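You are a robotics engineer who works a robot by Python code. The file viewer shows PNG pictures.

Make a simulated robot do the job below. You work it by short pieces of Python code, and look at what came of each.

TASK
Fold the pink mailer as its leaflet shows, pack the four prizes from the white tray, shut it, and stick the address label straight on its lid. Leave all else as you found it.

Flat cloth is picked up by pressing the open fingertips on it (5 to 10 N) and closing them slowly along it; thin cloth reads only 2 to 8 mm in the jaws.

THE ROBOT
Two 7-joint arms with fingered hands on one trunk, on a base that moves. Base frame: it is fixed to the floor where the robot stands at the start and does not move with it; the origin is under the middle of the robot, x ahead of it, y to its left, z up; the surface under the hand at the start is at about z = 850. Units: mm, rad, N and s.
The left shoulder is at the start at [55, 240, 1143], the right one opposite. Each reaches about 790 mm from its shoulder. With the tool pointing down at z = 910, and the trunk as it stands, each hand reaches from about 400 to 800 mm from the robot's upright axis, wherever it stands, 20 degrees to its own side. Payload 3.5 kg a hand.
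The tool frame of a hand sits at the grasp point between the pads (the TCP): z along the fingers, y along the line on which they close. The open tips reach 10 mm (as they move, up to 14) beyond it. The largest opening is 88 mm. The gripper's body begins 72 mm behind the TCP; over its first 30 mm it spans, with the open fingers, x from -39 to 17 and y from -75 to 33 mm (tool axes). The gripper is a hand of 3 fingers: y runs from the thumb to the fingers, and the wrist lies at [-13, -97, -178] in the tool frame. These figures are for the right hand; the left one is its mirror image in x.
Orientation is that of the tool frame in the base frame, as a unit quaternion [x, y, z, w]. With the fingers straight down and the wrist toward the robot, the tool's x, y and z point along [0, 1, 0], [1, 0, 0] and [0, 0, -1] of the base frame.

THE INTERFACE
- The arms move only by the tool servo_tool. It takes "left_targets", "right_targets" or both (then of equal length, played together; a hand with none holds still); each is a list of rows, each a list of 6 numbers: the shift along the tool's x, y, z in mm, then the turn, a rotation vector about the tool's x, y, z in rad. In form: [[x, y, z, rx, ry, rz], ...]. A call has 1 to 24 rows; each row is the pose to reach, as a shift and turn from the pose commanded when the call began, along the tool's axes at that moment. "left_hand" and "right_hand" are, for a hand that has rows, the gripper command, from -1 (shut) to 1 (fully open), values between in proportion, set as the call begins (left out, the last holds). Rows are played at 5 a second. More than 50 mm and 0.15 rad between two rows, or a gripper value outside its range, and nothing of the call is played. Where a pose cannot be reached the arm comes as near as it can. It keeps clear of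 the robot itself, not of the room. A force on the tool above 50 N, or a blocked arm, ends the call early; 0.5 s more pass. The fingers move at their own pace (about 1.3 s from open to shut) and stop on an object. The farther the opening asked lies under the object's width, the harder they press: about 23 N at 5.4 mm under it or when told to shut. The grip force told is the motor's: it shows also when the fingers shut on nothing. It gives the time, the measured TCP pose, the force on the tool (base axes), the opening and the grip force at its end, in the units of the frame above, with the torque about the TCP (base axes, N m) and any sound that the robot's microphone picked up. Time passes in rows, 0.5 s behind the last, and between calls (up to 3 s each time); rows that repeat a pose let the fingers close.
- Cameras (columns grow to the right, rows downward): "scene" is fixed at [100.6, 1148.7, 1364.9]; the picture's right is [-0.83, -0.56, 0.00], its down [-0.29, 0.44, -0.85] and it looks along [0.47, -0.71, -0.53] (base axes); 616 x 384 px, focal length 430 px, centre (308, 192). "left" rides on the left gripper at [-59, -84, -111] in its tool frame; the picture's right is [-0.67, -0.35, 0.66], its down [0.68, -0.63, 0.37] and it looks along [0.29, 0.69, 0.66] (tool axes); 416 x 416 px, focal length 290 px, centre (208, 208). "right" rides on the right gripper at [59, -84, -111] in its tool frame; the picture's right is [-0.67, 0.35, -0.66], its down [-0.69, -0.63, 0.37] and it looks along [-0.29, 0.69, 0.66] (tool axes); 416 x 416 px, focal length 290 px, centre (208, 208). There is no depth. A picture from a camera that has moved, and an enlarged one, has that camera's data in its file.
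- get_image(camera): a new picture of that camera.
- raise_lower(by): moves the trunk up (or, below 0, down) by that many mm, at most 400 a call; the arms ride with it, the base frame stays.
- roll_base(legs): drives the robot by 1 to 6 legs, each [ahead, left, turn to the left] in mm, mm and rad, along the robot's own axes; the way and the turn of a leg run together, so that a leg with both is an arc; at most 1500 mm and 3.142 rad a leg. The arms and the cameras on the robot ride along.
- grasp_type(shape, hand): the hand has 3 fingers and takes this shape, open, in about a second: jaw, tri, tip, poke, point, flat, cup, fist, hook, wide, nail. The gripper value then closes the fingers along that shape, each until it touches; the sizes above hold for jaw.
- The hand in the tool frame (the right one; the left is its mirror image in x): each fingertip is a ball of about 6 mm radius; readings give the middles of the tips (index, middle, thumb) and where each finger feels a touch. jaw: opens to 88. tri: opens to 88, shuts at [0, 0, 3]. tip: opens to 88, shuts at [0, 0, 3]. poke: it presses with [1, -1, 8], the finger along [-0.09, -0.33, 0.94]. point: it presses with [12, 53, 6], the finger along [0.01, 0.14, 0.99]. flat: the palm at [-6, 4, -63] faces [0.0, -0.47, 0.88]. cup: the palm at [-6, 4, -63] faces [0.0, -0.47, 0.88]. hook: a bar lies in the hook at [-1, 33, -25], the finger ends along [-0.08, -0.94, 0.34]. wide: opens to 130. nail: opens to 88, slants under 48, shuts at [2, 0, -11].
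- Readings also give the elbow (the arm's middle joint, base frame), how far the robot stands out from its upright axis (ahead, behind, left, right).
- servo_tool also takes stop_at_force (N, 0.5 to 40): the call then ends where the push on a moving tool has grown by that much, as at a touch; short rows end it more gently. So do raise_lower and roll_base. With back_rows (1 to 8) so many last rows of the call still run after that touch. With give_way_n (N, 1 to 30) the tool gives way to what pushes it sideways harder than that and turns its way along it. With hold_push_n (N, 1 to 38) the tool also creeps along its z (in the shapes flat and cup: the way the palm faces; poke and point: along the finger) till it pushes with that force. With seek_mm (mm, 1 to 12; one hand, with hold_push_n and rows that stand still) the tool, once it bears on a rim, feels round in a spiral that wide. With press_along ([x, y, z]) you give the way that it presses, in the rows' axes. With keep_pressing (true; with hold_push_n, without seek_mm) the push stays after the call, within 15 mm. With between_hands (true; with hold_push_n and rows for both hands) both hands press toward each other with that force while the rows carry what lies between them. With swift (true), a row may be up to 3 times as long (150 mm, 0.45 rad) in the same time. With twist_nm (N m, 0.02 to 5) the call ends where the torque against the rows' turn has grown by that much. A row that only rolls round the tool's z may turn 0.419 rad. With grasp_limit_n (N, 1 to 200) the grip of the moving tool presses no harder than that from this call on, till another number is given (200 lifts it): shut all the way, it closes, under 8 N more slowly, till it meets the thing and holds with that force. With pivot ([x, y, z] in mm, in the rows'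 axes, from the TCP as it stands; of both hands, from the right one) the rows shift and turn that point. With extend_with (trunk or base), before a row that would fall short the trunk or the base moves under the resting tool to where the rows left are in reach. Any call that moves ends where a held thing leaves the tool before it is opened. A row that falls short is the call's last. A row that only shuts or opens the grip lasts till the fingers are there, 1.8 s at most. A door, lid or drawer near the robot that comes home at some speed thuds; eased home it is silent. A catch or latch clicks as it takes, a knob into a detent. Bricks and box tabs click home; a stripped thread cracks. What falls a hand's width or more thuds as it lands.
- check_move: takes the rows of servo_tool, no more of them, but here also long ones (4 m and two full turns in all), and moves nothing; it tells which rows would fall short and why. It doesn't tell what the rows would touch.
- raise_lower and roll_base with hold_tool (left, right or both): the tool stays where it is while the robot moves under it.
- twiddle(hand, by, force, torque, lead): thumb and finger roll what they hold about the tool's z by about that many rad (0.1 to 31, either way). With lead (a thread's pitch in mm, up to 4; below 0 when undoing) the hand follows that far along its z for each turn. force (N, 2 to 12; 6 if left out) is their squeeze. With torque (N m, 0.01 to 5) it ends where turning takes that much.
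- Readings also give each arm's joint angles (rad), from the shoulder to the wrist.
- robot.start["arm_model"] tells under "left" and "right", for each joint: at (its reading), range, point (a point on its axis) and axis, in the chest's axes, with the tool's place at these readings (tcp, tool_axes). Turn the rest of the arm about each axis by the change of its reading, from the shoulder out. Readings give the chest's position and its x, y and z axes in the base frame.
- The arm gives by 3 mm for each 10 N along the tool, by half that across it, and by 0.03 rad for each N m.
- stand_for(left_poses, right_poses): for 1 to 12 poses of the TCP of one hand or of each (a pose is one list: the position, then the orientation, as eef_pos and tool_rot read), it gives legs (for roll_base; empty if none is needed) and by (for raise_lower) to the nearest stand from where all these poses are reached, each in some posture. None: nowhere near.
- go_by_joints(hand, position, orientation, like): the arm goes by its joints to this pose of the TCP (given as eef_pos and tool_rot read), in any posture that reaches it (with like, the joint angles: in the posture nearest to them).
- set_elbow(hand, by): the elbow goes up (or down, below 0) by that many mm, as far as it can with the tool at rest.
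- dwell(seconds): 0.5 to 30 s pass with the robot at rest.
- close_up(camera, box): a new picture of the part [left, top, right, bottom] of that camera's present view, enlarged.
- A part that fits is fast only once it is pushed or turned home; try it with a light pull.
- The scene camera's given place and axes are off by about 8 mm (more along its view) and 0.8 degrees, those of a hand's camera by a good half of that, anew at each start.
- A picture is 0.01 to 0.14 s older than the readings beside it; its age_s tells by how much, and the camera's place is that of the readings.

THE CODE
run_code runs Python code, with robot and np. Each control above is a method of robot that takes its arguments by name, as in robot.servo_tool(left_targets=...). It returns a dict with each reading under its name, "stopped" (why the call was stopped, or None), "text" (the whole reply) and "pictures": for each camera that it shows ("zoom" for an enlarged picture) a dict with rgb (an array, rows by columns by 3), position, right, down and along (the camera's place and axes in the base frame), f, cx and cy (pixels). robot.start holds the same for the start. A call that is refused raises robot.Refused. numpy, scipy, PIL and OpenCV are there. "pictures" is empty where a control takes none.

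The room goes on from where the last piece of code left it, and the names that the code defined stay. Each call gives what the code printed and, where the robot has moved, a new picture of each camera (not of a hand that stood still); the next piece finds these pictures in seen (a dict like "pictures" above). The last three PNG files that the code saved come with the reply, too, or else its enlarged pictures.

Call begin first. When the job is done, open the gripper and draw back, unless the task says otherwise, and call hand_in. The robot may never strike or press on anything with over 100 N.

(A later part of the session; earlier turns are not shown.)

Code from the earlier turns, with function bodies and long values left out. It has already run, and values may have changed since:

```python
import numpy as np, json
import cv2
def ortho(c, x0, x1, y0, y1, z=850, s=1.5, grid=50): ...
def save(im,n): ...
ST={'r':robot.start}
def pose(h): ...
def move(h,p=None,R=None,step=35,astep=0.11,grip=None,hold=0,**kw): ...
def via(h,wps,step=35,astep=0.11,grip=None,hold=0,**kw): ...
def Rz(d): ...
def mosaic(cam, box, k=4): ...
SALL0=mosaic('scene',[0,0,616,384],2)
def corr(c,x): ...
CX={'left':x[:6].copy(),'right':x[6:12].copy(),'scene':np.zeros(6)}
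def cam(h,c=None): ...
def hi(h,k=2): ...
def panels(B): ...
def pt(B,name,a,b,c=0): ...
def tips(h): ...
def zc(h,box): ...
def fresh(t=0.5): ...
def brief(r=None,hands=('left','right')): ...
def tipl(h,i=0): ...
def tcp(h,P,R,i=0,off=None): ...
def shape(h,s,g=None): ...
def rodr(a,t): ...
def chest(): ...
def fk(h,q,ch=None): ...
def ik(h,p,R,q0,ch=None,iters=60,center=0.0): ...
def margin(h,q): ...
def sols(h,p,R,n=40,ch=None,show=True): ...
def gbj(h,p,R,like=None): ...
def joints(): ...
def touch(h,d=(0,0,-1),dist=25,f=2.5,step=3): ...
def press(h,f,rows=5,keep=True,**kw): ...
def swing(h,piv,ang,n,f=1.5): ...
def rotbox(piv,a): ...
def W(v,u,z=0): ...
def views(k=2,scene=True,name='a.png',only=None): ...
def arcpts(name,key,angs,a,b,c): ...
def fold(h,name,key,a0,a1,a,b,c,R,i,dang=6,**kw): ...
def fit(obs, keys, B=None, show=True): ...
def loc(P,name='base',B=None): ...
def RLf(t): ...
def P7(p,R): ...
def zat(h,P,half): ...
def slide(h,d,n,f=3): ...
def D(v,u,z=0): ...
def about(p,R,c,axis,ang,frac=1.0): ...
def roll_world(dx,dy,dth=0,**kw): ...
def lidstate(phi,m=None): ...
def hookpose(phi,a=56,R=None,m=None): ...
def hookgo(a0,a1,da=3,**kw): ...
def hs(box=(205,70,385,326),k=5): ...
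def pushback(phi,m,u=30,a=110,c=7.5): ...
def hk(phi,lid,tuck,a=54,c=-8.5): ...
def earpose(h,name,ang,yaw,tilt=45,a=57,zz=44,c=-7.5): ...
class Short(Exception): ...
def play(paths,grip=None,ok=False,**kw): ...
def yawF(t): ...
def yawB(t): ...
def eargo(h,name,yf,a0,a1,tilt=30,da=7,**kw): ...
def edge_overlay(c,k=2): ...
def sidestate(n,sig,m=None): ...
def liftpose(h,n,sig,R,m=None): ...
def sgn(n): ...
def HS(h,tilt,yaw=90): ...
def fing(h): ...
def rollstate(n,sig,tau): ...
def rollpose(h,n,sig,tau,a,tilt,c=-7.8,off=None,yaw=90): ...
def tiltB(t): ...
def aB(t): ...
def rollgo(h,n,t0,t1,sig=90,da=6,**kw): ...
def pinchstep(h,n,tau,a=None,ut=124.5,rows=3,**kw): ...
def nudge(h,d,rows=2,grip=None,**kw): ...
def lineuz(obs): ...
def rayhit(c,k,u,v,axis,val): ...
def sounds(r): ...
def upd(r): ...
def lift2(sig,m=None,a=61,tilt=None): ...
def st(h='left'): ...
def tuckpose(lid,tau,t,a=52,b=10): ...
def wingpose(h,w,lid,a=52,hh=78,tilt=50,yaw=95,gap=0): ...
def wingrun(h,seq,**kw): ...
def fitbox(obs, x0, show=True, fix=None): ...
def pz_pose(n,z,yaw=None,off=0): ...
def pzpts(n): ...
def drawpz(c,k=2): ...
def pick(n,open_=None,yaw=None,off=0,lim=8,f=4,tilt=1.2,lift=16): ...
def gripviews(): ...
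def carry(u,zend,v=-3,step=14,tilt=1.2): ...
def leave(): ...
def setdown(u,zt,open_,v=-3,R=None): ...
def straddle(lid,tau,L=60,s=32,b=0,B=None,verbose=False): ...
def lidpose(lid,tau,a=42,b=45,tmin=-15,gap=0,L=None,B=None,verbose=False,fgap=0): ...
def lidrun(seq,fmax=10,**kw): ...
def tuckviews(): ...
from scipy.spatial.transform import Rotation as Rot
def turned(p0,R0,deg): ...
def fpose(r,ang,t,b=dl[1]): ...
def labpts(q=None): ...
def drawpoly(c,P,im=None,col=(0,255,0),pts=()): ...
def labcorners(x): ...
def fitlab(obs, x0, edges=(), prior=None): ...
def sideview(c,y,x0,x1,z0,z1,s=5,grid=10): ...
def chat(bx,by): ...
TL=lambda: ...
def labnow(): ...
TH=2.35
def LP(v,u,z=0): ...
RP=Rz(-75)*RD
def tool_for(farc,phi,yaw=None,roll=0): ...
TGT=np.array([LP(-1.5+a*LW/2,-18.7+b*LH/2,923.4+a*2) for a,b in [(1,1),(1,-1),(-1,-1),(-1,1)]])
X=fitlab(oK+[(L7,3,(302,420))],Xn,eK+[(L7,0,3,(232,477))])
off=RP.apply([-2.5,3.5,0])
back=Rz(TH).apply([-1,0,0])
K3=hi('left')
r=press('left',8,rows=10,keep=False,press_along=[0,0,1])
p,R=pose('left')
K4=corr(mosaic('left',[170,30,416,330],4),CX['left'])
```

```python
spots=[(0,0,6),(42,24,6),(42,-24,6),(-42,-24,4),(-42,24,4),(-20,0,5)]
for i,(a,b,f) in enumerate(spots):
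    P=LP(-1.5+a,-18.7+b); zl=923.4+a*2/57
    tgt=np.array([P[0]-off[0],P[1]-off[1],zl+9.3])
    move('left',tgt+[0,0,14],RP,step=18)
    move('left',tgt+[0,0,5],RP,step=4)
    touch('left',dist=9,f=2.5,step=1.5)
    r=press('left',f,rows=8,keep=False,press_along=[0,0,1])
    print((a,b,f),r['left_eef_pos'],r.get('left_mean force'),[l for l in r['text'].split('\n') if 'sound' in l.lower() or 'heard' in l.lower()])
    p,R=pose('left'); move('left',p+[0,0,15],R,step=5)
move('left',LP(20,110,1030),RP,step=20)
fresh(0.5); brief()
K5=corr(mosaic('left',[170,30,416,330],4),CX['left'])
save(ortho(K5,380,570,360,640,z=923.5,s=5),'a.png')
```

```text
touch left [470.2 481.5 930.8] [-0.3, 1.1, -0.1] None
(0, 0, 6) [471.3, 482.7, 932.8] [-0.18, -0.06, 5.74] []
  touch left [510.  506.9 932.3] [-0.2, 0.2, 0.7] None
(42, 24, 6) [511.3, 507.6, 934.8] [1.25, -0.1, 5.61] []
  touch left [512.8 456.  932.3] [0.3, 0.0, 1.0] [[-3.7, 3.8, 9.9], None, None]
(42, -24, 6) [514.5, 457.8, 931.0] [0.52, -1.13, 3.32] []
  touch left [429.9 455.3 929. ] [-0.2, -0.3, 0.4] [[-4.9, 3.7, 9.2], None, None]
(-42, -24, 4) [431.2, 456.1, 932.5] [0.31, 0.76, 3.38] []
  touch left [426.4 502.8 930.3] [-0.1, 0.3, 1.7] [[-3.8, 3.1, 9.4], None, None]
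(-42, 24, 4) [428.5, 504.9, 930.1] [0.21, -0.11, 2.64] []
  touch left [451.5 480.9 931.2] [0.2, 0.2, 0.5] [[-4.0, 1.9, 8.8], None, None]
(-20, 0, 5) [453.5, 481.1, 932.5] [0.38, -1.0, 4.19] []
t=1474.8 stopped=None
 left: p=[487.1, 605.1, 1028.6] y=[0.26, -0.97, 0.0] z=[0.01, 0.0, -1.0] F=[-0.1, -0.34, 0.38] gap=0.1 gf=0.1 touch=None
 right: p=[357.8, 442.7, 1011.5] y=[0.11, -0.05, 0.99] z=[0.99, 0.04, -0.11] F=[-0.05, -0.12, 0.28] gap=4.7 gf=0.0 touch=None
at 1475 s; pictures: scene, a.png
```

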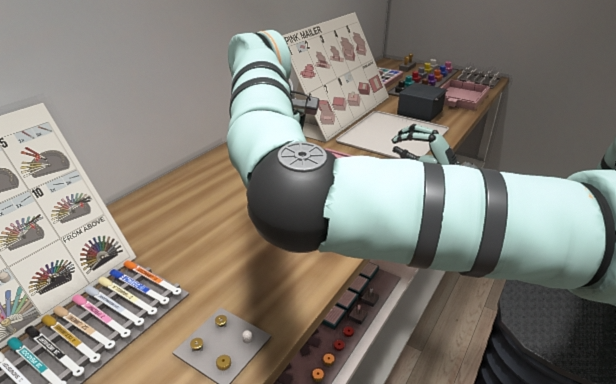

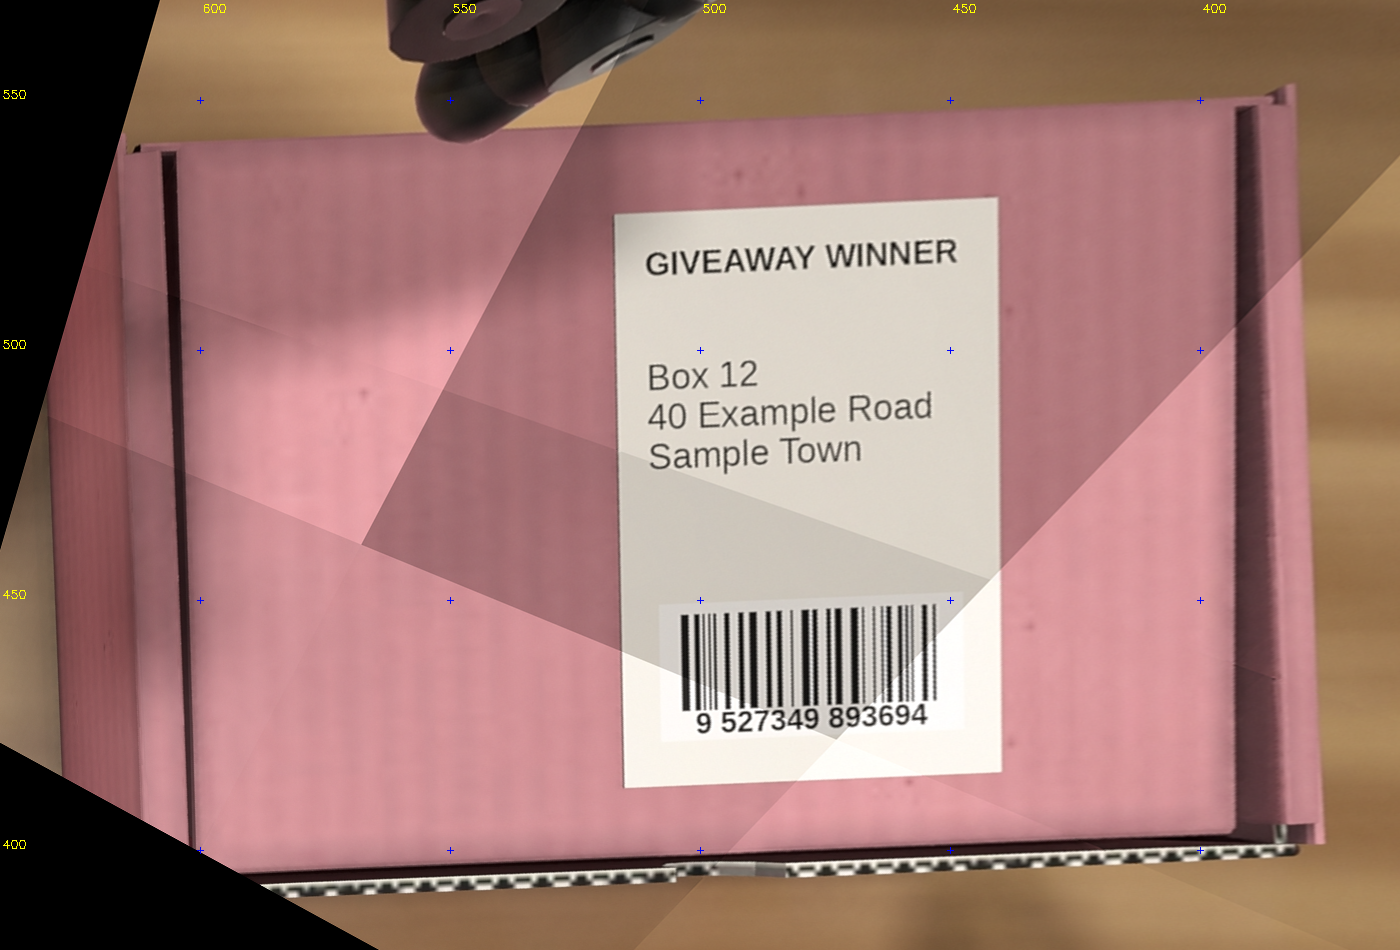

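```python
P=LP(-1.5+8,-18.7); tgt=np.array([P[0]-off[0],P[1]-off[1],923.7+9.3])
move('left',tgt+[0,0,16],RP,step=18); move('left',tgt+[0,0,5],RP,step=4)
touch('left',dist=9,f=2.5,step=1.5)
r=press('left',3,rows=5,keep=False,press_along=[0,0,1]); fresh(); Ka=hi('left'); pa=pose('left')[0]
p,R=pose('left'); d=R.inv().apply(Rz(TH).apply([-1,0,0]))
r=upd(robot.servo_tool(left_targets=[[float(x) for x in d*k]+[0,0,0] for k in range(1,9)]+[[float(x) for x in d*8]+[0,0,0]]*2,hold_push_n=3,press_along=[0,0,1]))
print(r['text'][:330]); fresh(); Kb=hi('left'); print(pa,pose('left')[0])
p,R=pose('left'); move('left',p+[0,0,15],R,step=5)
save(np.hstack([ortho(Ka,400,560,380,520,z=923.7,s=5),ortho(Kb,400,560,380,520,z=923.7,s=5)]),'a.png')
```

```text
  touch left [476.8 482.1 931. ] [0.4, 0.1, 1.6] [[-3.4, 1.6, 9.2], None, None]
clock: 1484.6
left_eef_pos: [470.1, 482.4, 933.0]
left_tool_rot: [0.991, 0.131, 0.003, 0.002]
left_contact_force: [0.0, -1.0, 2.0]
left_mean force: [0.22, -0.35, 1.87]
left_moment: [0.0, 0.03, 0.0]
left_finger_gap: 0.1
left_grip_force: 0.1
left_shape: poke
left_fingertips: [[-2.7, -0.4, 3.2], [7.9, -2.9, -39.5], [-5.2, -2.5, -33
[479.2 482.  933.4] [470.1 482.6 932.9]
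at 1486 s; pictures: scene, left, a.png
```

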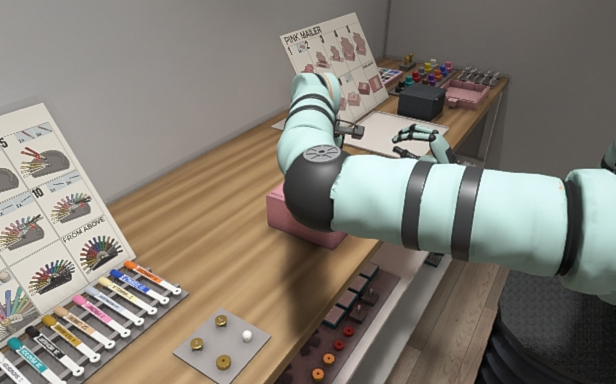

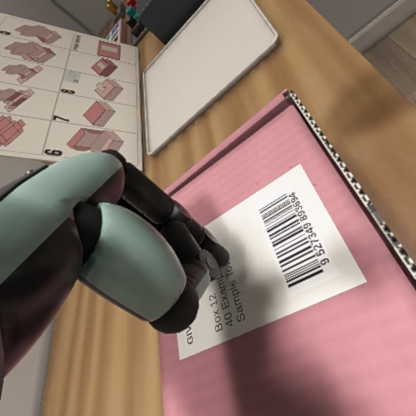

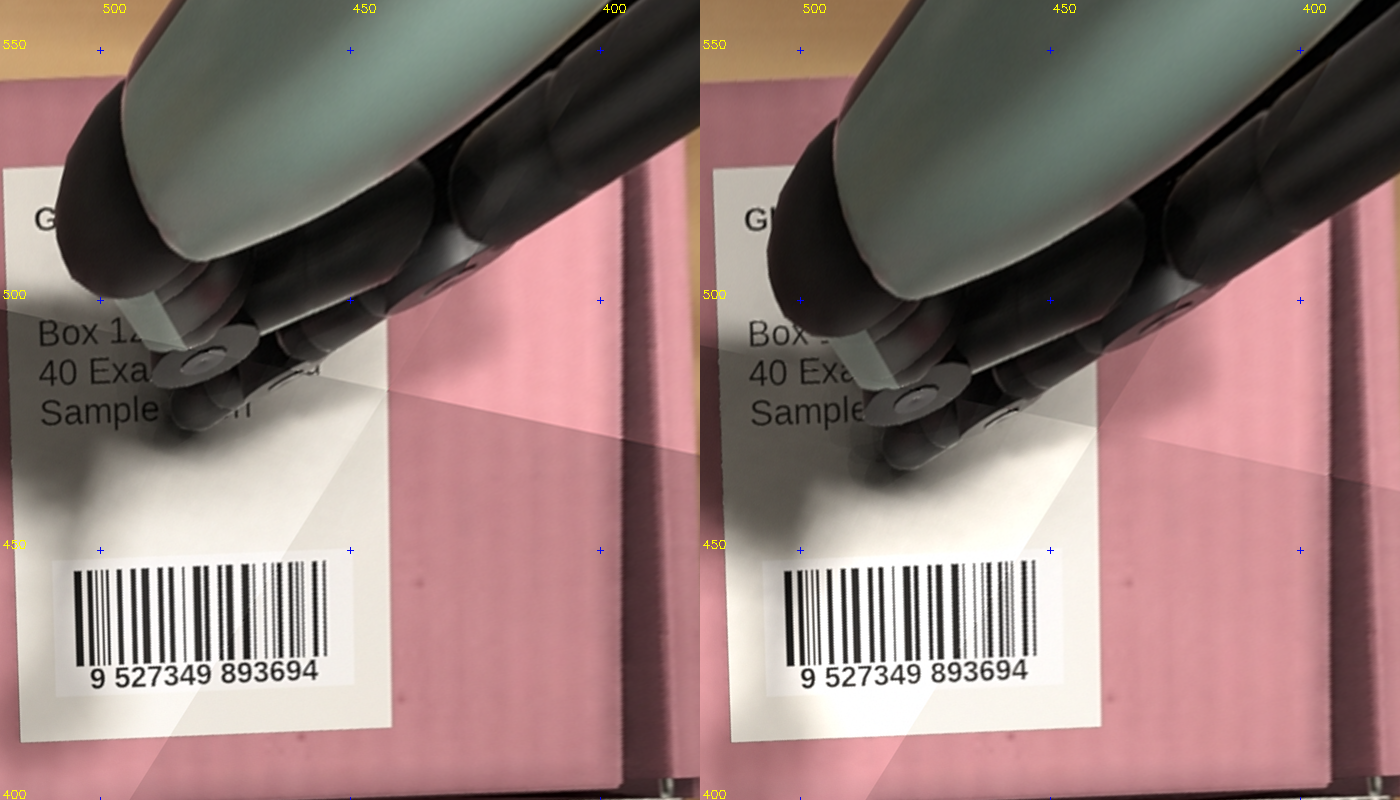

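```python
for a,b,f in [(22,0,11),(0,0,9)]:
    P=LP(-1.5+a,-18.7+b); zl=923.4+a*2/57
    tgt=np.array([P[0]-off[0],P[1]-off[1],zl+9.3])
    move('left',tgt+[0,0,14],RP,step=18); move('left',tgt+[0,0,5],RP,step=4)
    touch('left',dist=9,f=2.5,step=1.5)
    r=press('left',f,rows=14,keep=False,press_along=[0,0,1])
    print((a,b,f),r['left_eef_pos'],r.get('left_mean force'),r['left_contact_force'])
    p,R=pose('left'); move('left',p+[0,0,18],R,step=5)
move('left',LP(20,110,1040),RP,step=20)
upd(robot.grasp_type(shape='jaw',hand='left'))
p,R=pose('right'); move('right',p+[0,-90,25],R,step=20)
move('right',grip=1,hold=6,grasp_limit_n=200); move('left',grip=1,hold=4)
fresh(0.5); brief()
K6=corr(mosaic('left',[170,30,416,360],4),CX['left'])
save(K6['rgb'],'a.png'); save(ortho(K6,380,570,360,640,z=923.5,s=5),'b.png')
```

```text
touch left [492.3 480.8 931.4] [1.0, -1.6, 1.1] [[-4.5, 3.3, 9.2], None, None]
(22, 0, 11) [494.5, 480.3, 932.9] [1.01, -0.51, 10.21] [-1.0, -1.3, 8.6]
  touch left [469.7 482.8 930.5] [0.3, 0.6, 3.2] [[-5.4, 3.6, 8.1], None, None]
(0, 0, 9) [471.4, 482.2, 932.5] [0.07, -0.03, 8.46] [-0.2, -0.2, 9.5]
t=1515.7 stopped=None
 left: p=[487.7, 606.3, 1040.4] y=[0.26, -0.97, -0.0] z=[0.0, 0.0, -1.0] F=[0.45, 0.23, -0.26] gap=81.6 gf=0.1 touch=None
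 right: p=[358.7, 352.5, 1034.6] y=[0.11, -0.05, 0.99] z=[0.99, 0.04, -0.11] F=[-0.37, -0.02, 0.14] gap=82.3 gf=0.0 touch=None
at 1519 s; pictures: scene, right, left, a.png, b.png
```

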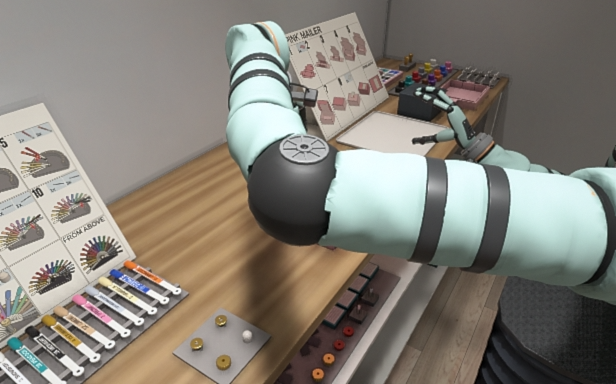

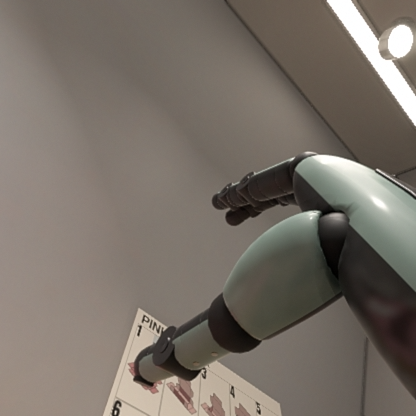

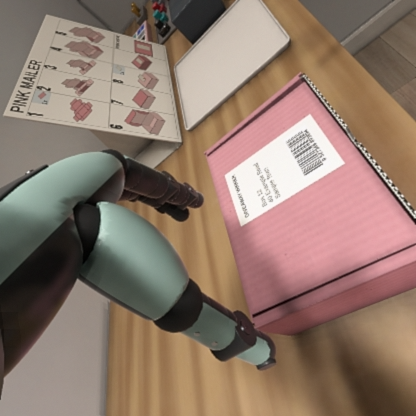

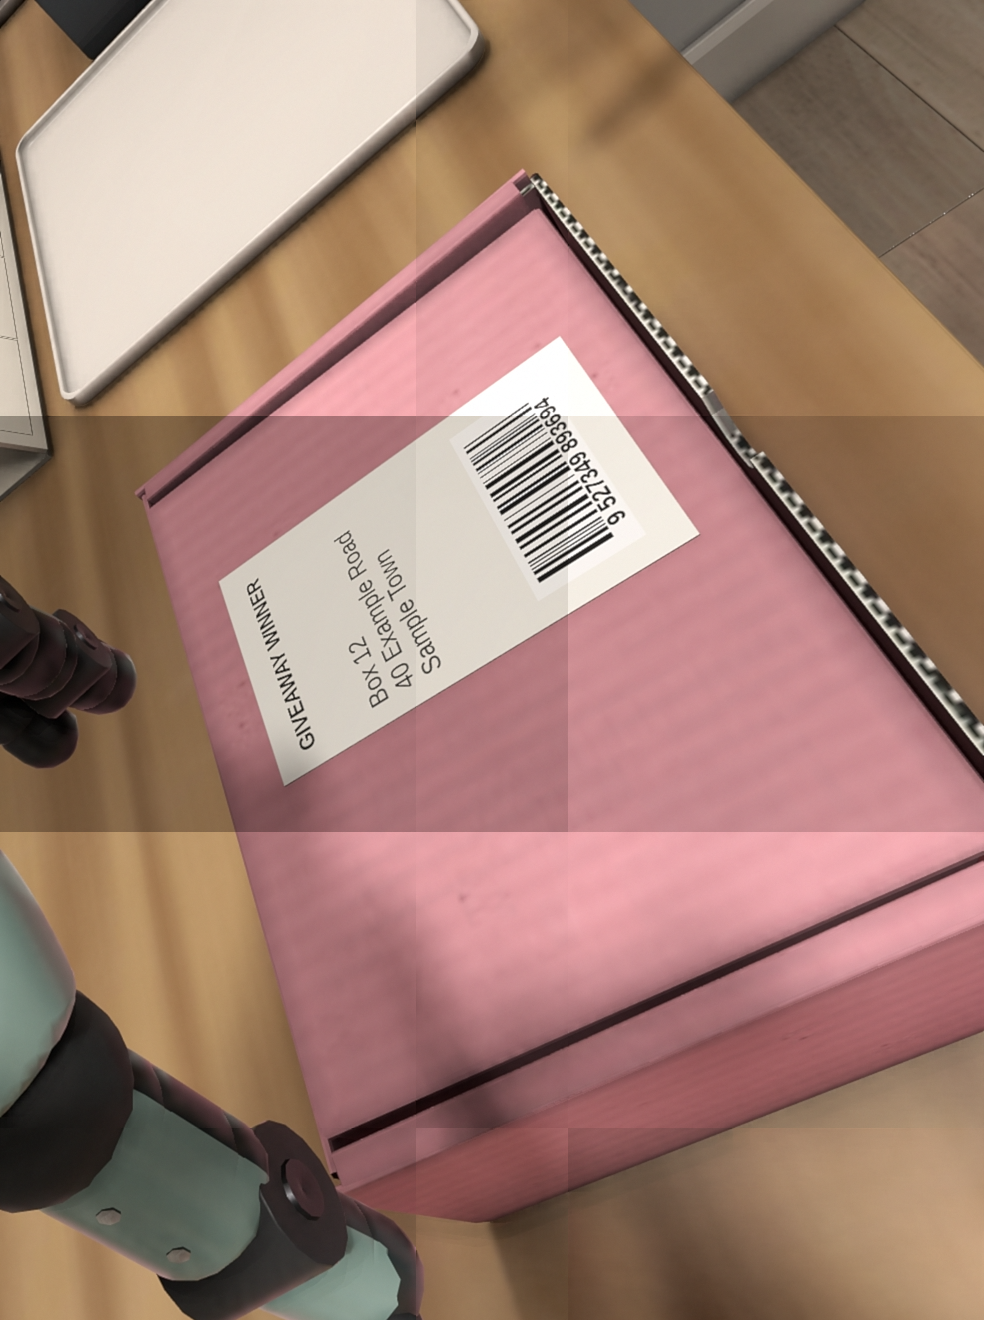

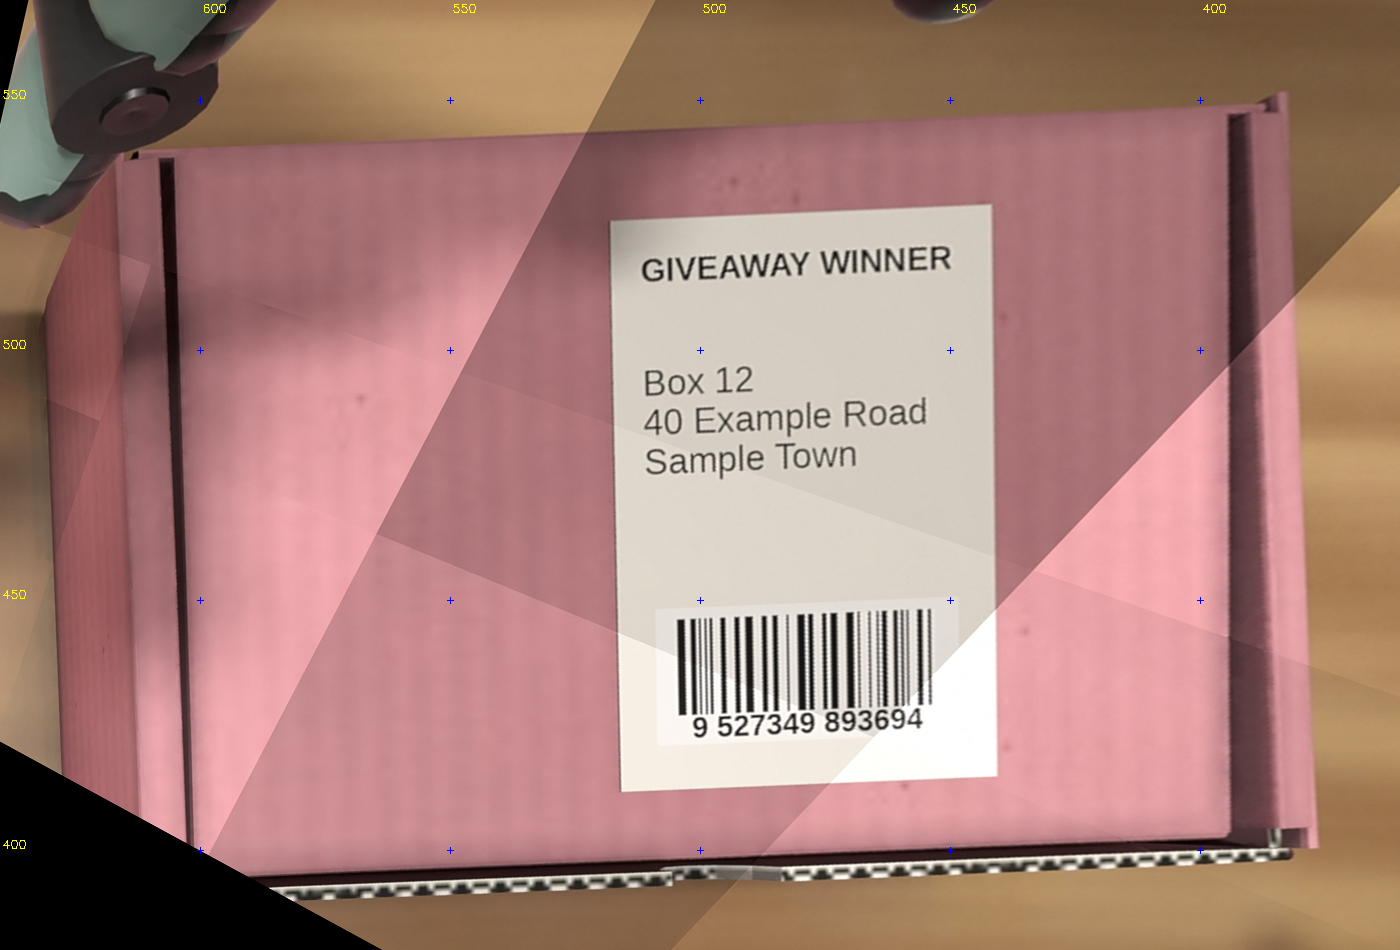

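```python
p,R=pose('left'); move('left',p+[-70,40,60],R,step=20)
roll_world(-35,-440)
fresh(3.0); brief()
c=cam('scene'); s0=robot.start['pictures']['scene']['rgb']
up=lambda im: cv2.resize(im,None,fx=2.2,fy=2.2,interpolation=cv2.INTER_CUBIC)
save(np.vstack([up(s0),up(c['rgb'])]),'a.png')
SE=hs((250,130,400,260),6); save(SE['rgb'],'b.png')
print(type(SALL0), SALL0['rgb'].shape if isinstance(SALL0,dict) else getattr(SALL0,'shape',None))
```

```text
roll None [-115.0, 87.6, -0.002]
t=1529.6 stopped=None
 left: p=[384.1, 203.3, 1099.2] y=[0.26, -0.97, -0.0] z=[0.0, 0.0, -1.0] F=[-0.05, 0.06, 0.02] gap=81.6 gf=0.0 touch=None
 right: p=[323.7, -91.0, 1034.2] y=[0.11, -0.05, 0.99] z=[0.99, 0.04, -0.11] F=[-0.05, -0.07, 0.2] gap=82.3 gf=0.0 touch=None
<class 'dict'> (768, 1232, 3)
at 1533 s; pictures: scene, right, left, a.png, b.png
```

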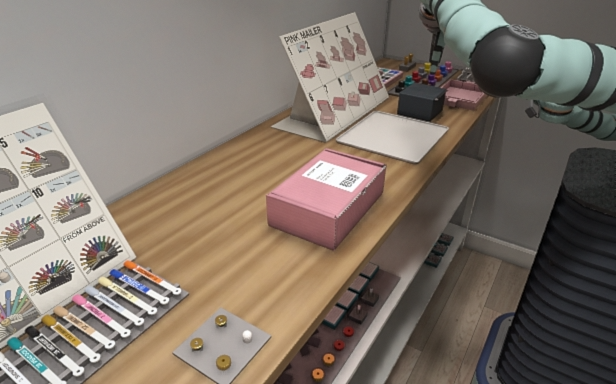

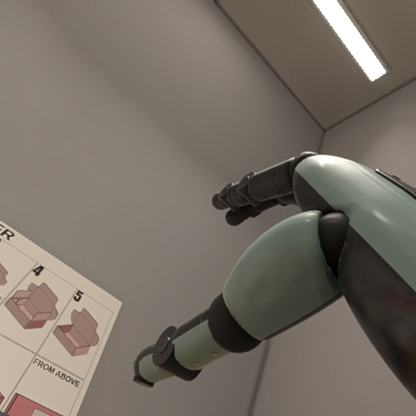

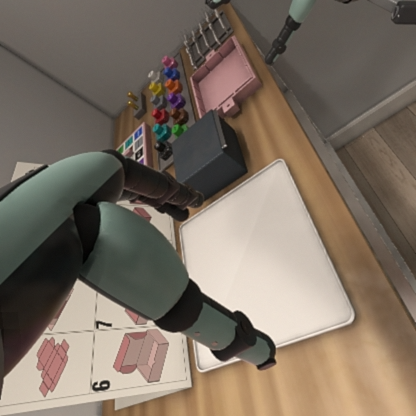

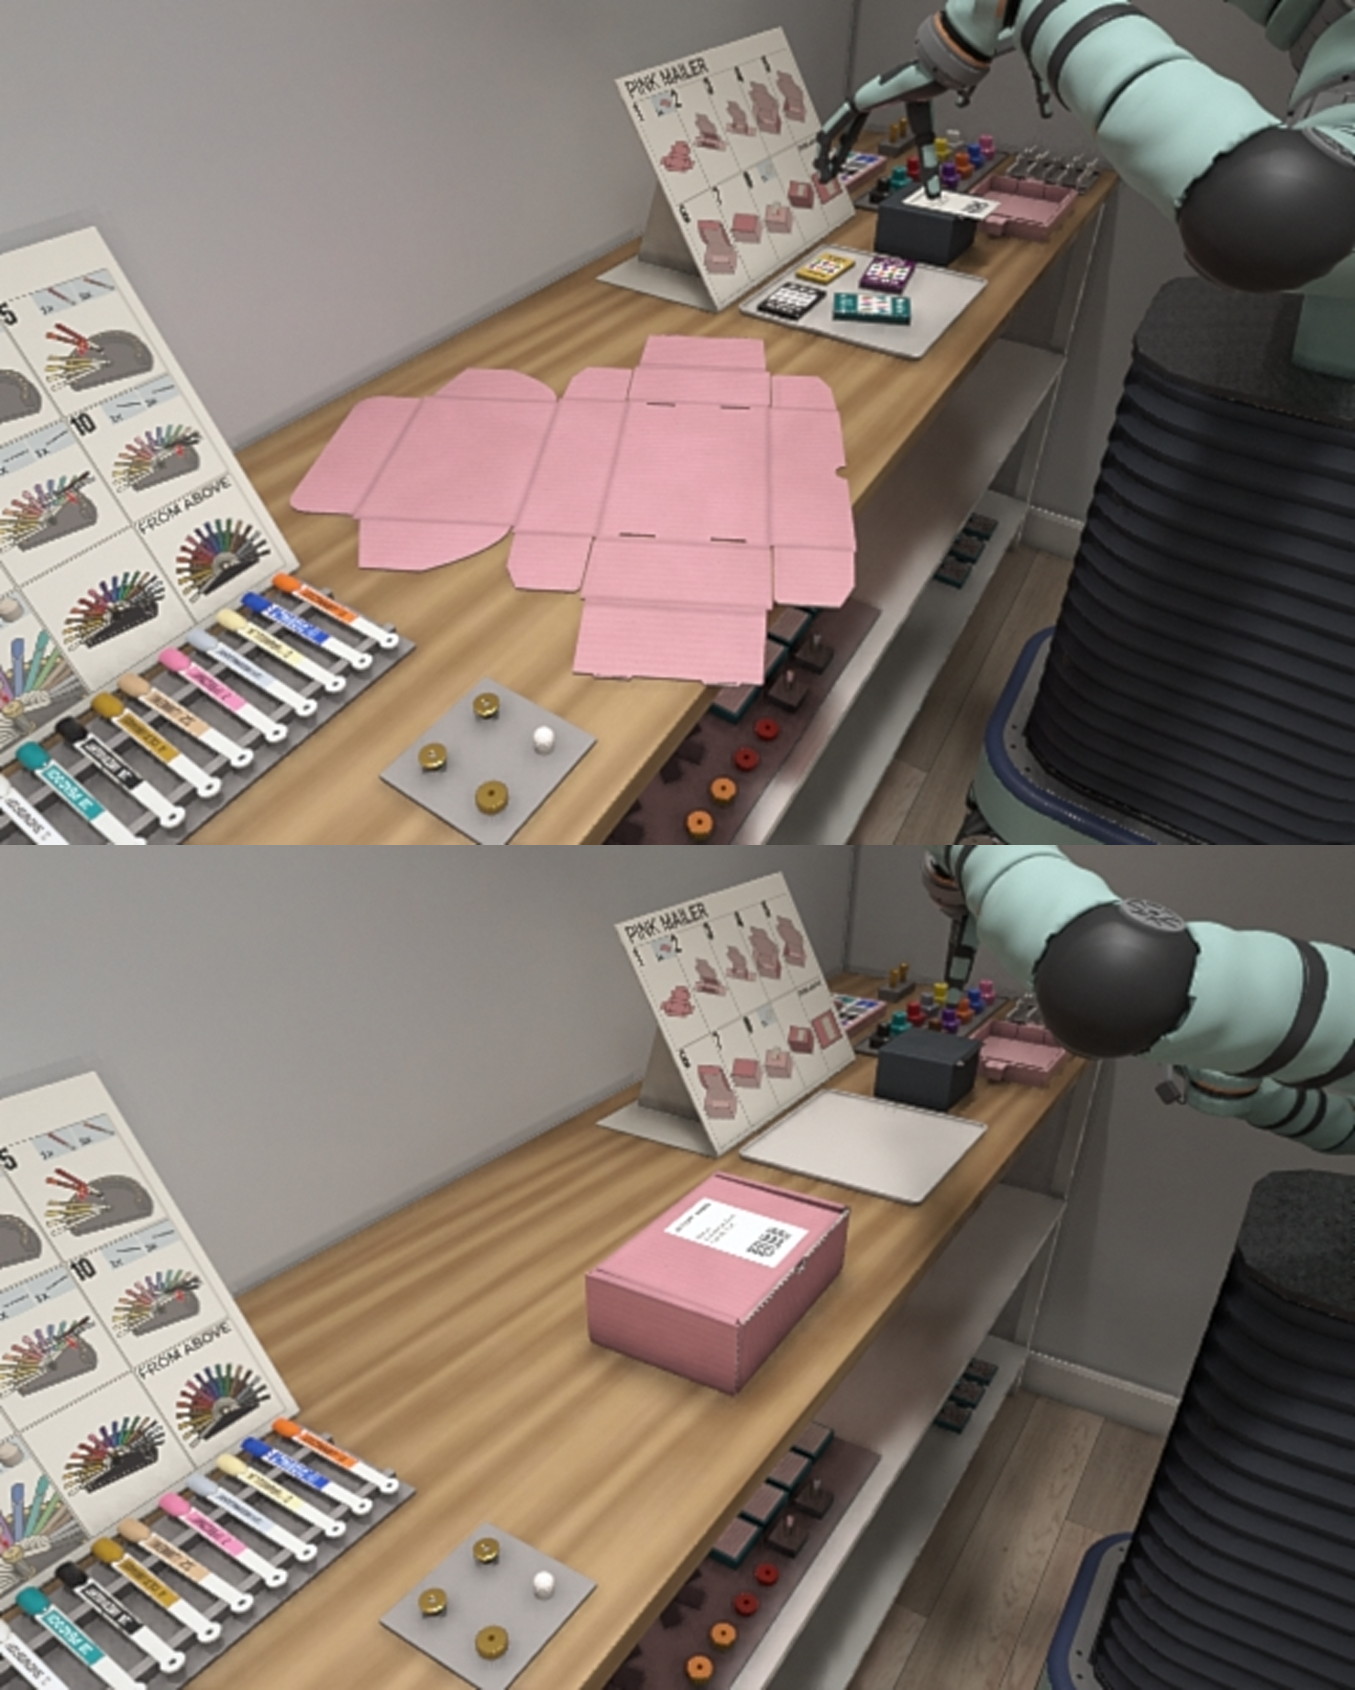

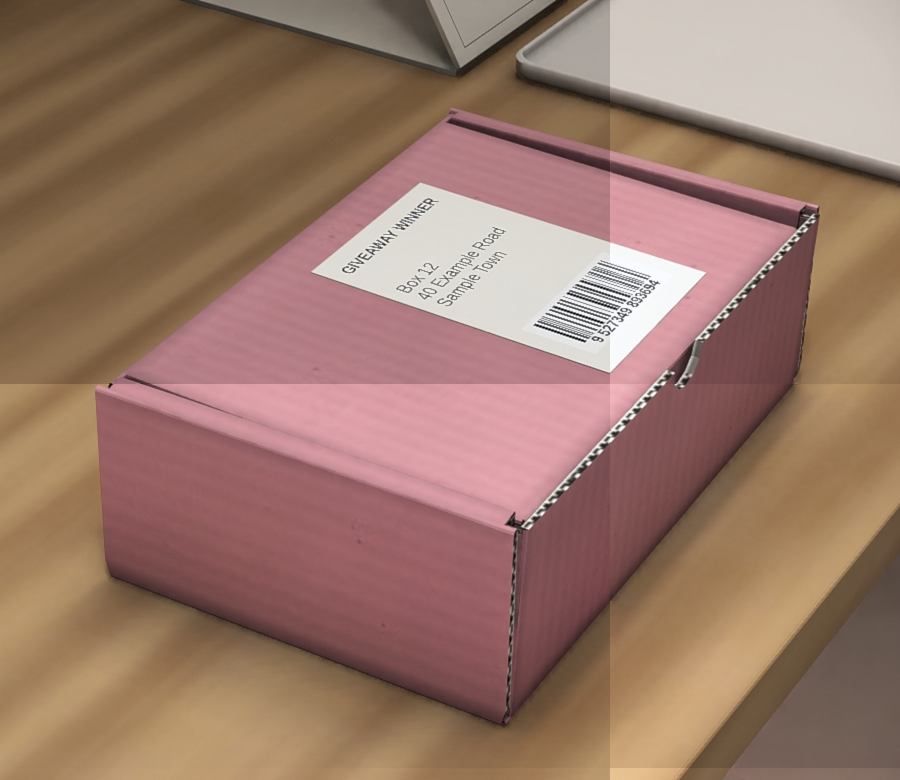

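Request:
hand_in()

```text
Handed in.
```

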